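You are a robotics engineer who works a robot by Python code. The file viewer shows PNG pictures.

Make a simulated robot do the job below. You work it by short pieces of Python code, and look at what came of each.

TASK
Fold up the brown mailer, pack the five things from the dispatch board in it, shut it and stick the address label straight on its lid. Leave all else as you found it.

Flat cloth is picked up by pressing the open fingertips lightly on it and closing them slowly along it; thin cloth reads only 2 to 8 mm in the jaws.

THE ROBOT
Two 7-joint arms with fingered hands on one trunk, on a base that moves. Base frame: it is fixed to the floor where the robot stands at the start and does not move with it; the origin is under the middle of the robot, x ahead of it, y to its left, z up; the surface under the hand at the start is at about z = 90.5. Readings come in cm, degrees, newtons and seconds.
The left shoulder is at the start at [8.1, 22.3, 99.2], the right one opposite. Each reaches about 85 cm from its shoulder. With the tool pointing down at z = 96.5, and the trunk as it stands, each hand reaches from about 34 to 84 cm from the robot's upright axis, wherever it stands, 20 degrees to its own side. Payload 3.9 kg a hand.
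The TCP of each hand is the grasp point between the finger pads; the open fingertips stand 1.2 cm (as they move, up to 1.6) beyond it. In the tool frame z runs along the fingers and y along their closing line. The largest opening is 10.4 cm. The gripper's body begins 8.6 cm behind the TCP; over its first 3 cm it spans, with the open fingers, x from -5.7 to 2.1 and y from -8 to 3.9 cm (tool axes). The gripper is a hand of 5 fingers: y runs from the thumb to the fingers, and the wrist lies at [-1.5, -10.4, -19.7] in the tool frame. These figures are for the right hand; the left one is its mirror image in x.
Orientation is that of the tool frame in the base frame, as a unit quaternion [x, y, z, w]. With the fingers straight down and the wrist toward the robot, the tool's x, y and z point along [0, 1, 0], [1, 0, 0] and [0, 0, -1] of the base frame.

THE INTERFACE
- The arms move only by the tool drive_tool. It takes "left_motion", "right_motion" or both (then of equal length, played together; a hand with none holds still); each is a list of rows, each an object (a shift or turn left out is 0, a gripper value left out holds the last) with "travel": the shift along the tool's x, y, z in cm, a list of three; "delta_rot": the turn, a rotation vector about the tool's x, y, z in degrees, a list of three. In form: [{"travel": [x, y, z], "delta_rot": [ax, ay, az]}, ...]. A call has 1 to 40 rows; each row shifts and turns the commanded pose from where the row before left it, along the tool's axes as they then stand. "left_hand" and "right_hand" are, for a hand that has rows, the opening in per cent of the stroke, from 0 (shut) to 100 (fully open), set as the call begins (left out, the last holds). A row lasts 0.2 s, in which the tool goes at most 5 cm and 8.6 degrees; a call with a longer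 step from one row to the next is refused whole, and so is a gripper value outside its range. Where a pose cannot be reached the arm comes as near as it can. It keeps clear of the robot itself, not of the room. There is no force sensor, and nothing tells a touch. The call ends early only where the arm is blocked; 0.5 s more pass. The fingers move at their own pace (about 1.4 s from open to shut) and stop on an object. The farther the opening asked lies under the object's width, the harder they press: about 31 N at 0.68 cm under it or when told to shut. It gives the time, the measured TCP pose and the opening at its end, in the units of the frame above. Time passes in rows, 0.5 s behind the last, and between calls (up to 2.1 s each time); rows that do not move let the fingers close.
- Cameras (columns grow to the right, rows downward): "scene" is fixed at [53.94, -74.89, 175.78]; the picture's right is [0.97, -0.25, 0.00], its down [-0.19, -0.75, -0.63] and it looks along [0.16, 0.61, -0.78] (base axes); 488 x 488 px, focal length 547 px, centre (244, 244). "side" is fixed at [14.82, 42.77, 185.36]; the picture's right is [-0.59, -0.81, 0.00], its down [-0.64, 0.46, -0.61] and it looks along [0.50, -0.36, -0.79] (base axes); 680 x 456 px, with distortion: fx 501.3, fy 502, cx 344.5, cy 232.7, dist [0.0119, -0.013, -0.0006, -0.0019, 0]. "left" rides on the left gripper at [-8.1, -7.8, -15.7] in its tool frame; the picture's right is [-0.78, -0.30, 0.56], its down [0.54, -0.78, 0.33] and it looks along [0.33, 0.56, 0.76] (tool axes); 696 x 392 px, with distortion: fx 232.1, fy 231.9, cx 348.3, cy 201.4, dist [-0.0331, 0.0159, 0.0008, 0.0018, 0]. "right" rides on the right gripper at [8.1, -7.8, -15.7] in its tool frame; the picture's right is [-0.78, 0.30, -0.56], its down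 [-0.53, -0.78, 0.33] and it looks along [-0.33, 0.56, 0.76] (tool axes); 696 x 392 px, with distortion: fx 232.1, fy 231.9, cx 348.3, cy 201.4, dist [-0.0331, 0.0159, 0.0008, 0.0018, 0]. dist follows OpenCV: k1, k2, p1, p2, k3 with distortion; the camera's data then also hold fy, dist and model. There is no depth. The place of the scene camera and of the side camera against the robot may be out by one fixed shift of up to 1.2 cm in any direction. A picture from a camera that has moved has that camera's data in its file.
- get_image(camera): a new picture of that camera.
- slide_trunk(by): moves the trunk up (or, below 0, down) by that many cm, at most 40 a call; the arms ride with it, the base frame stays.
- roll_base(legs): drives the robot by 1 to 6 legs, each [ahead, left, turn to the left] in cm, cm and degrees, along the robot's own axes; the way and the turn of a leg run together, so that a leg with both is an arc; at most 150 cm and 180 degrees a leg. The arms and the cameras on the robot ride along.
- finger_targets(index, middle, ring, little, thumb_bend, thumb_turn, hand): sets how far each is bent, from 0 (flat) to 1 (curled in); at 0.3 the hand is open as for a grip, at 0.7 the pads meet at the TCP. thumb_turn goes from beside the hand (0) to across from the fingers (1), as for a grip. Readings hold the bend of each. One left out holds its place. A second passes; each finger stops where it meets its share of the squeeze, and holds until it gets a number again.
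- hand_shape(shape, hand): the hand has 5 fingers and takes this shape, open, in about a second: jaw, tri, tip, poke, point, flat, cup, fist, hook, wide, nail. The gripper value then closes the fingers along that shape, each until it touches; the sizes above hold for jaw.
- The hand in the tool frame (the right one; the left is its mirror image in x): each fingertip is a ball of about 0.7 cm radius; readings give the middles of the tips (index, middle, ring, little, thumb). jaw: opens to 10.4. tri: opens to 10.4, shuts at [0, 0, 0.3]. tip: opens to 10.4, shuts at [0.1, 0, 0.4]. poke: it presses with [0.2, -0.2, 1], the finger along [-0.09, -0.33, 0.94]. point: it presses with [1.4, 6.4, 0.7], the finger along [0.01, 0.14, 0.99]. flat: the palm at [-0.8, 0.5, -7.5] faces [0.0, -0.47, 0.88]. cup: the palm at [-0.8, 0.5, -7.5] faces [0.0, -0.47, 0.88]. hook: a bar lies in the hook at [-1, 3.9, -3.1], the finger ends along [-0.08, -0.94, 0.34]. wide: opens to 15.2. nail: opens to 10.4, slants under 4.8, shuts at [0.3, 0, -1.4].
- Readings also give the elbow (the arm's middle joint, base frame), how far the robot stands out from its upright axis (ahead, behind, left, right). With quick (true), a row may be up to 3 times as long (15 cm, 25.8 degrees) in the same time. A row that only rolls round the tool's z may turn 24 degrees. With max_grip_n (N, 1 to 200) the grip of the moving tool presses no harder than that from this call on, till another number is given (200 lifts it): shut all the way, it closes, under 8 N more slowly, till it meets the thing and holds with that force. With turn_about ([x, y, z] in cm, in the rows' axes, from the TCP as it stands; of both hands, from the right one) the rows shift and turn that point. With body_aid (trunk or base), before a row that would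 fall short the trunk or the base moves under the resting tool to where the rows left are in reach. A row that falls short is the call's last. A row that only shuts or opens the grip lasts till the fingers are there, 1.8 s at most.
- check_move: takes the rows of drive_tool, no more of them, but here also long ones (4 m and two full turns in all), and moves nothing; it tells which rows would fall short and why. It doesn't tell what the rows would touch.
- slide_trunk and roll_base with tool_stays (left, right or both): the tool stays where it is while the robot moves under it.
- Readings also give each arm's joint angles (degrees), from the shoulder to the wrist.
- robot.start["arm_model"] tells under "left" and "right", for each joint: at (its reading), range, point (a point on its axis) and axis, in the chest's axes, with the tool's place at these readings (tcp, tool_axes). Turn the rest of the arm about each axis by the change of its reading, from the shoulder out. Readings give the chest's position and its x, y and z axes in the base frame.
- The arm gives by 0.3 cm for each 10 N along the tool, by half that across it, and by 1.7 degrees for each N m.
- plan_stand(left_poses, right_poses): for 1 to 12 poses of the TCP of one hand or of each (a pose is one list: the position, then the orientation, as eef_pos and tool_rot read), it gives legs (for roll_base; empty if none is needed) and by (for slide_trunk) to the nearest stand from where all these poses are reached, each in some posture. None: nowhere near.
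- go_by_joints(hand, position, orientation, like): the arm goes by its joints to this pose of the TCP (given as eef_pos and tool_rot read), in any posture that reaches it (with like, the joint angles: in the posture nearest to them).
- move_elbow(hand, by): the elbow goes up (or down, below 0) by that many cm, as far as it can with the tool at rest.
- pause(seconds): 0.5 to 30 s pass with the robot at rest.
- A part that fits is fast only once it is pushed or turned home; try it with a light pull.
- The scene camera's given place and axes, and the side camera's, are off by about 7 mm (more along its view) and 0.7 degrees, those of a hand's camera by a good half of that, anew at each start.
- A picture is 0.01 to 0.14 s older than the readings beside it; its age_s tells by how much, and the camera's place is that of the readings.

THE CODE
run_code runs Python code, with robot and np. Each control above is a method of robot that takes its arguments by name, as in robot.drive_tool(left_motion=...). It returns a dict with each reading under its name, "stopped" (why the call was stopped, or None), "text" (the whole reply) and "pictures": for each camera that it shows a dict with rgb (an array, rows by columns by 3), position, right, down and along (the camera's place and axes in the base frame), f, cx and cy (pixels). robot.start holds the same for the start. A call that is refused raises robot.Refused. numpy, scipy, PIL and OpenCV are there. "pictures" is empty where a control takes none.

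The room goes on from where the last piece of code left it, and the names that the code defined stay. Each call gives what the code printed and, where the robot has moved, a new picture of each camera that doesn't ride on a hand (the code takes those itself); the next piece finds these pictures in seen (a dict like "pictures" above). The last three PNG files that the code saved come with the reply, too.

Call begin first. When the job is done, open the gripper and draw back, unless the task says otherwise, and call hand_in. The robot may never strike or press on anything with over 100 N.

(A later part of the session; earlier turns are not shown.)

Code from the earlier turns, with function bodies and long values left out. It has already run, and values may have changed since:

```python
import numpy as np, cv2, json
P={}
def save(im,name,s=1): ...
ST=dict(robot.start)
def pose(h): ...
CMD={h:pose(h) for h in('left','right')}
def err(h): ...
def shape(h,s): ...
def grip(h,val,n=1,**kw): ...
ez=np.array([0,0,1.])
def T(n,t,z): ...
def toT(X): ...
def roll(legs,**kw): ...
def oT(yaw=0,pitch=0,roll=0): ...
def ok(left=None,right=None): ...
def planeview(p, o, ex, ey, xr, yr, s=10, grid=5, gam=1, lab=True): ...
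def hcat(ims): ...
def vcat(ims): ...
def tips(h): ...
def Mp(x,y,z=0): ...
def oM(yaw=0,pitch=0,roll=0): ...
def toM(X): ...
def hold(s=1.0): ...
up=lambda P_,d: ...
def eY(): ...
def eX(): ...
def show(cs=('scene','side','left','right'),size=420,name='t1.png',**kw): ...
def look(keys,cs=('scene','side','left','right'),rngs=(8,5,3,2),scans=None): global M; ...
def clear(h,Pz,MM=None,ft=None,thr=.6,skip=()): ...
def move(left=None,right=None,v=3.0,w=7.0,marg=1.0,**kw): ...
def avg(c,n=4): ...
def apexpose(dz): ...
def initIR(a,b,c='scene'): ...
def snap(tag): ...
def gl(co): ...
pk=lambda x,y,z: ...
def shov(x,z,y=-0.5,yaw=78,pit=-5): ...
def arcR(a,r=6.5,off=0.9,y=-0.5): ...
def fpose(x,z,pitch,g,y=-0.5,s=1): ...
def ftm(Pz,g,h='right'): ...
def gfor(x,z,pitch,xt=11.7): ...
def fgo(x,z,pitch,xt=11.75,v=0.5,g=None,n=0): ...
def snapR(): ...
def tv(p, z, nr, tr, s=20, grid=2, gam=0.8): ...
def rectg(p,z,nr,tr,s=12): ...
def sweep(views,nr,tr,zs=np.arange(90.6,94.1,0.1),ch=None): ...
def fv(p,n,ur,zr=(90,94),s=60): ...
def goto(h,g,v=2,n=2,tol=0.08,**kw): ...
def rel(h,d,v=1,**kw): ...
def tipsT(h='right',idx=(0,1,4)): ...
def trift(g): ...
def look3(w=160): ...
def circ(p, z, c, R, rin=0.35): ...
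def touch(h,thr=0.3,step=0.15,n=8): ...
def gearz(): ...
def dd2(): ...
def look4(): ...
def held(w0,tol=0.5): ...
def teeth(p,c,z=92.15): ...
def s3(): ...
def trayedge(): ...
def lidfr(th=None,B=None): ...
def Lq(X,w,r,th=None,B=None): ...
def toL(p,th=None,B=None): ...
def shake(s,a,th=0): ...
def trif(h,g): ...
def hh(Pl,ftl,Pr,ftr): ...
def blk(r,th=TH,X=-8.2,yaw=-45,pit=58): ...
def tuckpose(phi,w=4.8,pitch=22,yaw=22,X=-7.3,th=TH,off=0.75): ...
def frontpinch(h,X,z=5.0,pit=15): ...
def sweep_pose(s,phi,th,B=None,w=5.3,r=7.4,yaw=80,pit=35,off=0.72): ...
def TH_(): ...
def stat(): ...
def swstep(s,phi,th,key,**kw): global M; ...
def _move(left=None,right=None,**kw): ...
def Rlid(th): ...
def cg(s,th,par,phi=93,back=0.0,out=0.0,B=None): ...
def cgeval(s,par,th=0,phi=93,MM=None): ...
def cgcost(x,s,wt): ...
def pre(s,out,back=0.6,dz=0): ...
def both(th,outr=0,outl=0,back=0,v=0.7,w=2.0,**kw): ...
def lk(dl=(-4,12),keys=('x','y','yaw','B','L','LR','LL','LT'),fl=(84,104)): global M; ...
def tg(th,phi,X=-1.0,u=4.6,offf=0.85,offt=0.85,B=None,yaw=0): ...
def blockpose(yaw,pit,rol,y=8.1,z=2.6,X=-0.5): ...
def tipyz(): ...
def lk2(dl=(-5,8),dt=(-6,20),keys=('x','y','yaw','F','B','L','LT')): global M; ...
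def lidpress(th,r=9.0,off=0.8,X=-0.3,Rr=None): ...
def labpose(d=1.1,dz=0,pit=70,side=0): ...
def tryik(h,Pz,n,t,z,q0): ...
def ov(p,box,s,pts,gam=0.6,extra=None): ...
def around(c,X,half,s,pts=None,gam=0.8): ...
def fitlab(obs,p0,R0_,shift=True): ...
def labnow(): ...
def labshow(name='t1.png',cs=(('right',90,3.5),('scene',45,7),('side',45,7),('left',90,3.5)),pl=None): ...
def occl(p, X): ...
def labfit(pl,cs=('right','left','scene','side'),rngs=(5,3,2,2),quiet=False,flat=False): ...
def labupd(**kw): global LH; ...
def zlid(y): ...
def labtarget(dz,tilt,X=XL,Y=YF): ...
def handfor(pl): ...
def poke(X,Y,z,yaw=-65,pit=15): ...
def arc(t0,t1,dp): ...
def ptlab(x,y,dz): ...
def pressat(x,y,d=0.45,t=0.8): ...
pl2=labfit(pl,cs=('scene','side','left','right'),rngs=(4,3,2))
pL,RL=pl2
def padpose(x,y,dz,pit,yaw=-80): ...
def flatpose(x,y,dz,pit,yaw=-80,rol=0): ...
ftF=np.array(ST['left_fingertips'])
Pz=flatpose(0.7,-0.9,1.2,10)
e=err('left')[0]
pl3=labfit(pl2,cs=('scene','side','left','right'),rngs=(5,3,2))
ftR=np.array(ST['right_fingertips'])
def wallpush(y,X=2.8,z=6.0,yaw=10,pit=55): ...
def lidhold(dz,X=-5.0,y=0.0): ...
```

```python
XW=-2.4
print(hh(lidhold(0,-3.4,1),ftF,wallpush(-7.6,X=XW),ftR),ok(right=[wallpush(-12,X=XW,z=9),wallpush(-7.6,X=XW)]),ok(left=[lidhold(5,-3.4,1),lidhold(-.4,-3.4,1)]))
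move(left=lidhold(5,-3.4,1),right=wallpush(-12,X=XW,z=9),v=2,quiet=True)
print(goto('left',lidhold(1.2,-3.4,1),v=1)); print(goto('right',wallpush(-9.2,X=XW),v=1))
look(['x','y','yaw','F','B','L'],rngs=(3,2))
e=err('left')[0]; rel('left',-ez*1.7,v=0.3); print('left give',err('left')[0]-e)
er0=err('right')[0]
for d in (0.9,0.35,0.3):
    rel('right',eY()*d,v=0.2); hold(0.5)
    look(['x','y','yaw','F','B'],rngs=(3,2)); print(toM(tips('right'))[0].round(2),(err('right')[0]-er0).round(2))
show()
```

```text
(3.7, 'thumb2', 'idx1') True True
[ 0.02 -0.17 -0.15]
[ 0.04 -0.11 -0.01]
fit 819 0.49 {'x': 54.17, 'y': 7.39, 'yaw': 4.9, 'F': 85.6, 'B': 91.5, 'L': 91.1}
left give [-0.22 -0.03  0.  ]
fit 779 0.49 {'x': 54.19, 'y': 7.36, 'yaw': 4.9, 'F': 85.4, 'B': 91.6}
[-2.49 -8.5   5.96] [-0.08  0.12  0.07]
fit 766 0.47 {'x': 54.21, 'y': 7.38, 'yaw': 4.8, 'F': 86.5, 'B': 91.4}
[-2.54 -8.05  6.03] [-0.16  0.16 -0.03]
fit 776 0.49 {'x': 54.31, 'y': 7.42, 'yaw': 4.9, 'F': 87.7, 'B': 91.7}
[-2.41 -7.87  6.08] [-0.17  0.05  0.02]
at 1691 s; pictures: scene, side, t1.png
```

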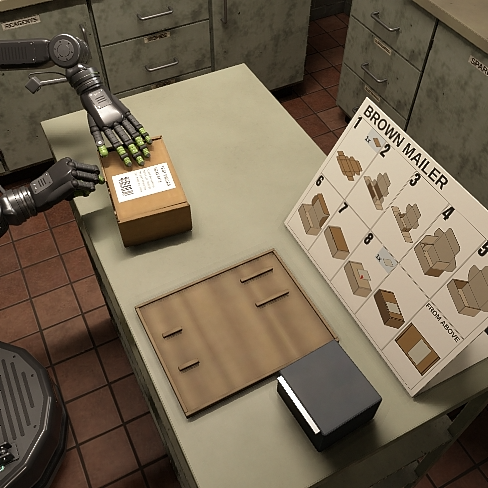

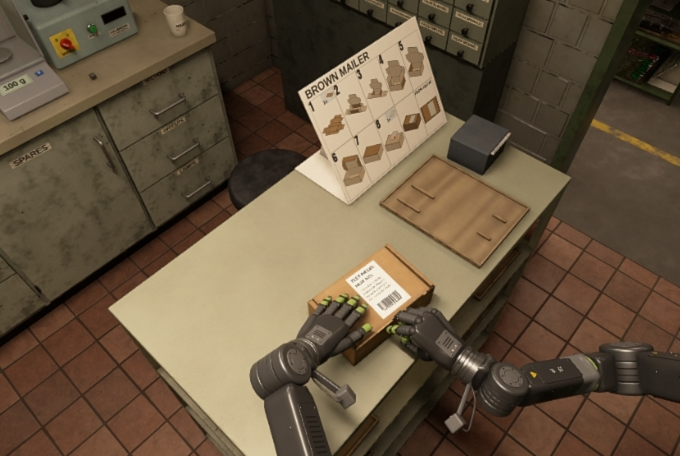

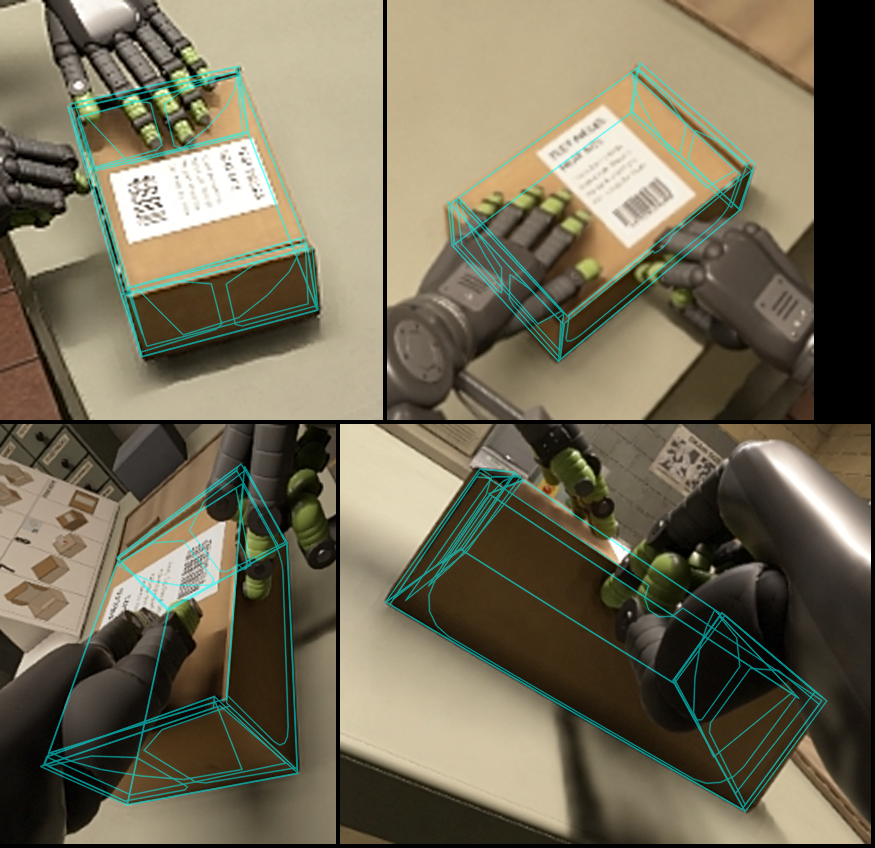

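```python
rel('left',-ez*0.2,v=0.2)
rel('right',eY()*0.25,v=0.2); hold(3)
look(['x','y','yaw','F','B'],rngs=(3,2)); print(toM(tips('right'))[0].round(2),(err('right')[0]-er0).round(2))
rel('right',-eY()*1.2,v=0.25); rel('right',-eY()*3+ez*1,v=1)
rel('left',ez*2,v=0.5)
move(left=(CMD['left'][0]+ez*8-eX()*14,CMD['left'][1]),right=(Mp(14,-15,17),oM(15,45,0)),v=2)
hold(2)
look(['x','y','yaw','F','B','L'],rngs=(4,3,2))
show()
```

```text
fit 761 0.48 {'x': 54.45, 'y': 7.47, 'yaw': 4.7, 'F': 87.9, 'B': 91.0}
[-2.37 -7.73  6.02] [-0.05  0.09 -0.06]
left [ 48.26  33.3  104.15] err [-0.09 -0.08  0.01] 0.3 w 9.6 q [ 85  28 -61  42 109 -83 -66]
right [ 40.71  -7.71 107.75] err [ 0.07 -0.   -0.05] 0.1 w 0.0 q [ 29  53 -31 143   2 -67  58]
fit 1182 0.5 {'x': 54.57, 'y': 7.54, 'yaw': 4.7, 'F': 89.4, 'B': 91.6, 'L': 89.9}
at 1704 s; pictures: scene, side, t1.png
```

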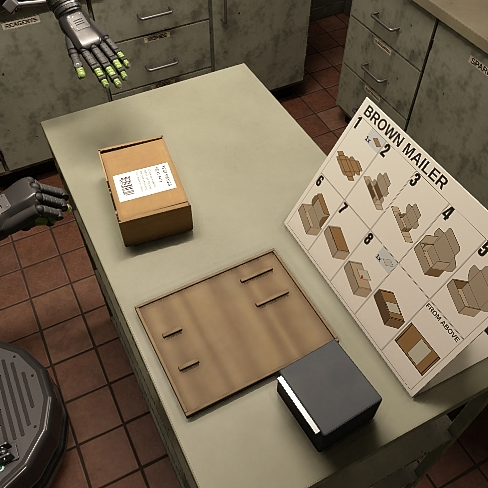

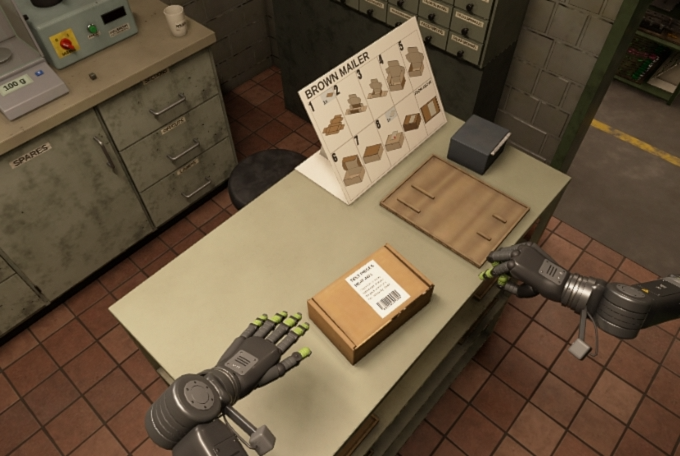

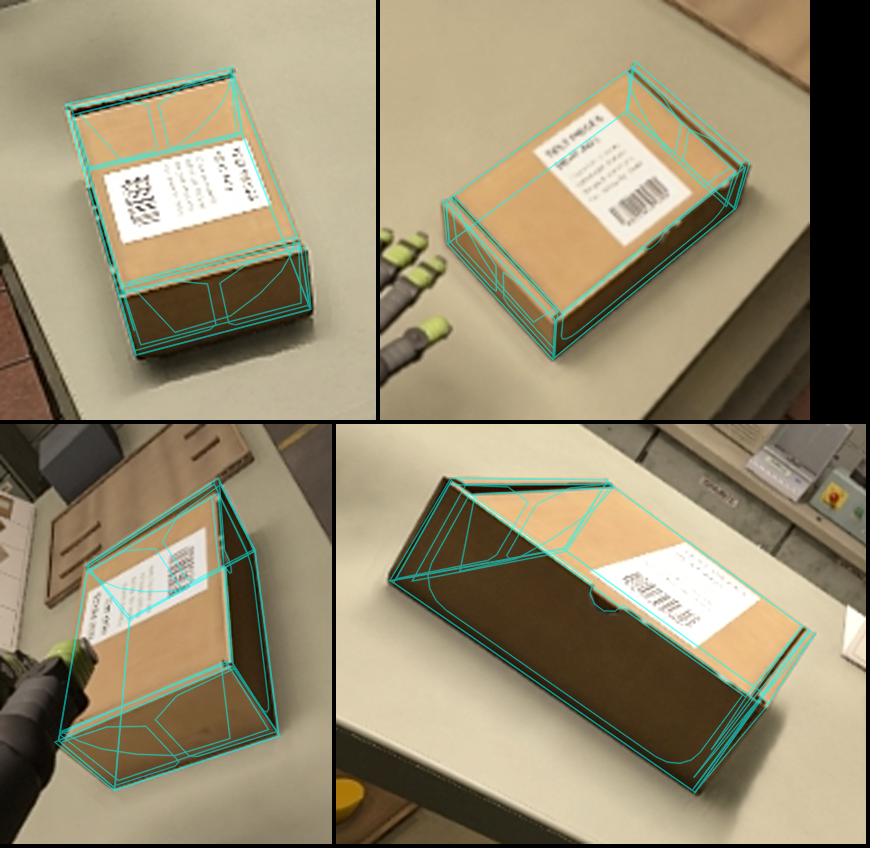

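```python
move(left=(T(42,26,116),oT(-25,35,0)),v=3)
roll([[-6,0,0]])
shape('left','jaw'); shape('right','jaw')
grip('left',100,n=2); grip('right',100,n=2)
hold(20)
look(['x','y','yaw','F','B','L','SR','SL'],rngs=(3,2))
for c in ('right','scene','side','left'): avg(c,3)
pl4=labfit((pl3[0]+eY()*0.4,pl3[1]),rngs=(5,3,2))
print(toT(pose('left')[0]).round(),toT(pose('right')[0]).round(),ST['left_width'],ST['right_width'])
S0=robot.start['pictures']
save(vcat([hcat([S0['scene']['rgb'],P['scene']['rgb']]),hcat([S0['side']['rgb'],P['side']['rgb']])]),'t1.png')
save(hcat([planeview(P[c],Mp(0,0,7.2),eX(),eY(),(-13,13),(-10,10),26,0) for c in ('scene','side')]),'t2.png')
```

```text
left [ 35.53  34.21 116.07] err [ 0.09 -0.2   0.07] 0.1 w 9.6 q [ 73  73 -55 123  60 -43  35]
None [-15.15, 0.04, 12.2]
fit 1135 0.46 {'x': 54.59, 'y': 7.42, 'yaw': 4.6, 'F': 88.5, 'B': 91.1, 'L': 91.1, 'SR': 88.5, 'SL': 89.2}
lab {'right': 66, 'left': 65, 'scene': 72, 'side': 72} med 0.25 ypr [-0.5  3.5  0.4] corners [[-2.14, -5.66, 6.76], [5.46, -5.73, 6.7], [5.56, 5.7, 7.39], [-2.03, 5.77, 7.45]]
[ 36.  26. 116.] [ 32. -16. 108.] 10.18 10.27
at 1731 s; pictures: scene, side, t1.png, t2.png
```

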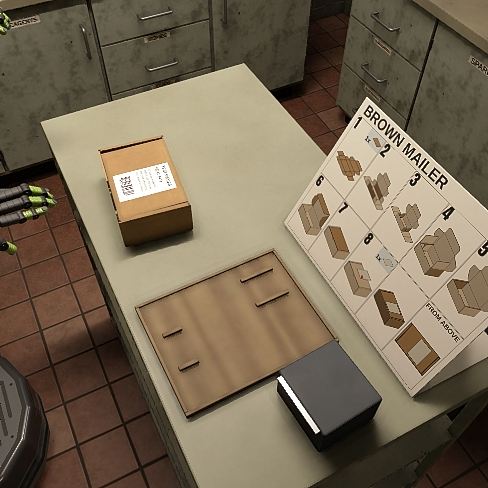

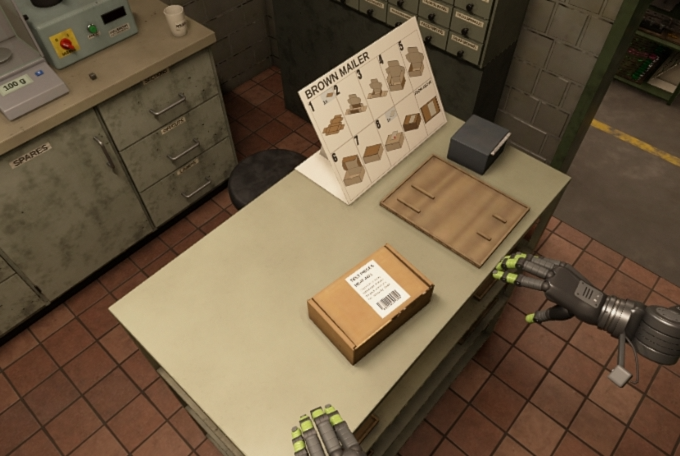

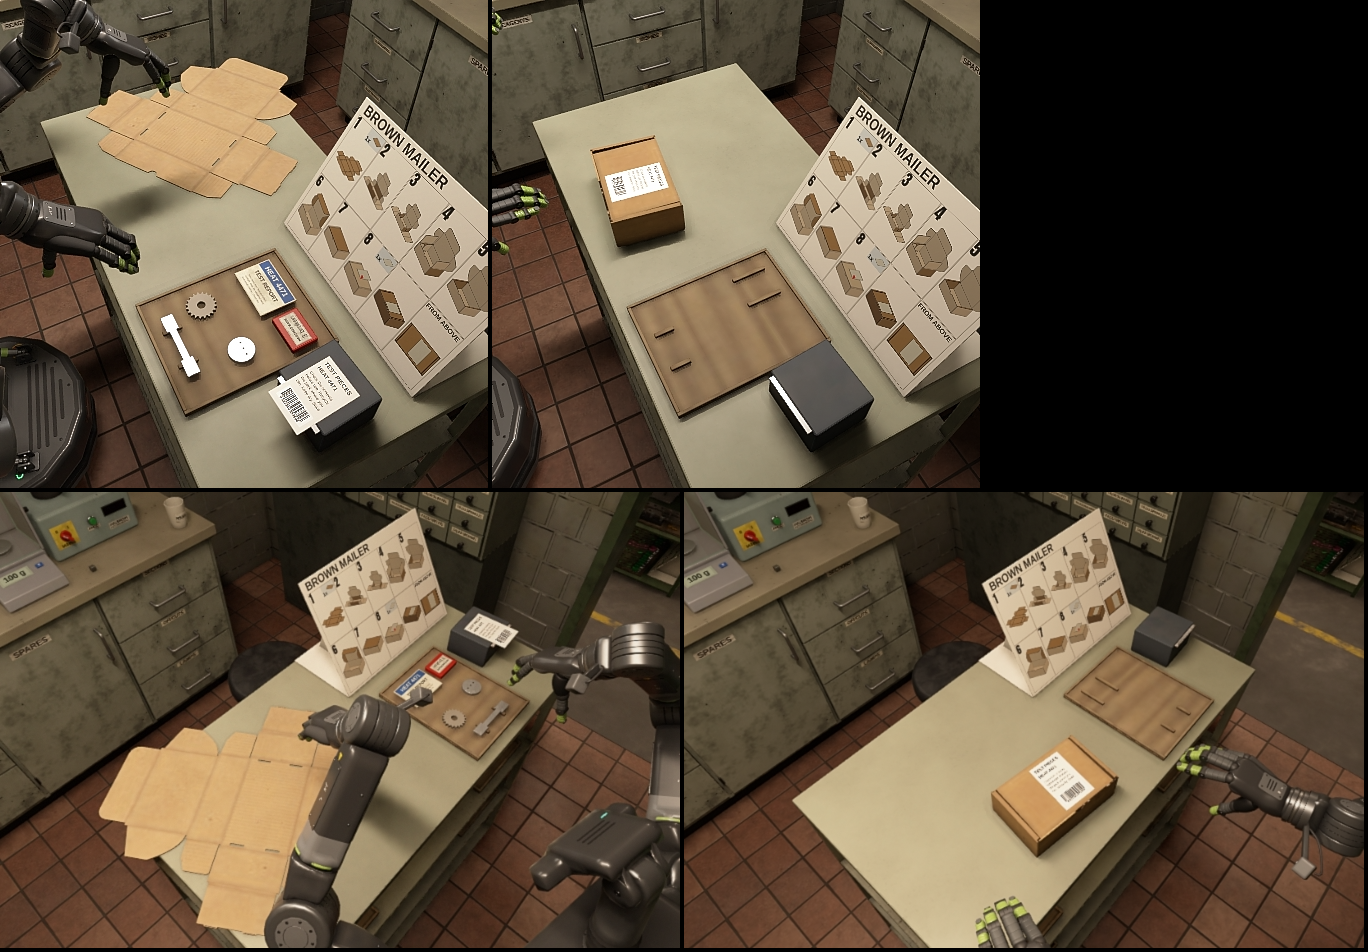

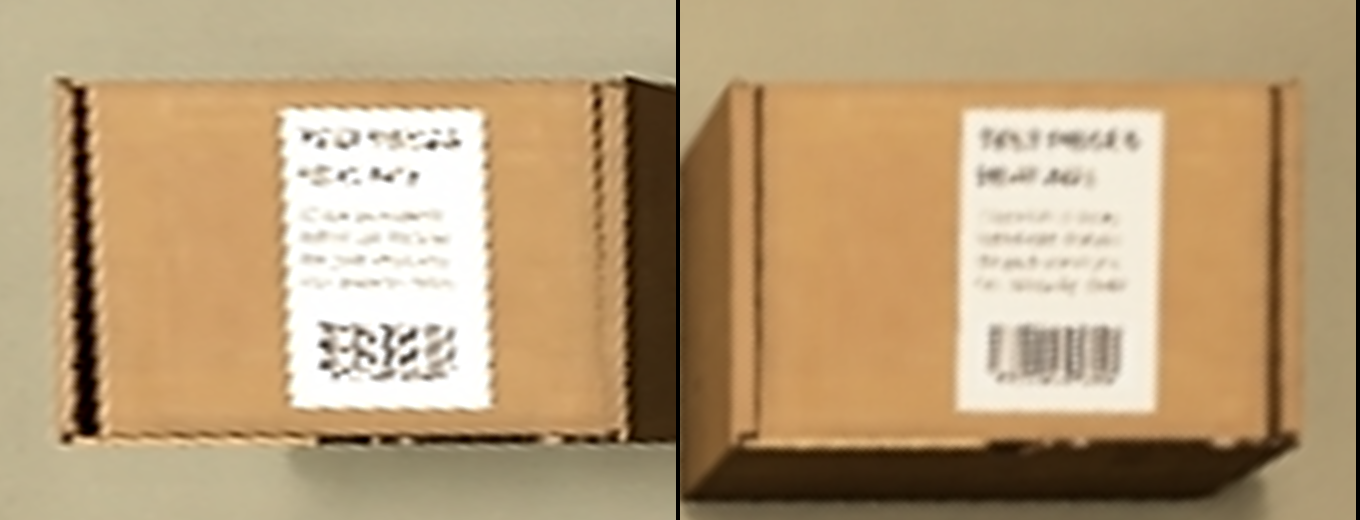

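Request:
hand_in()

```text
Handed in.
```

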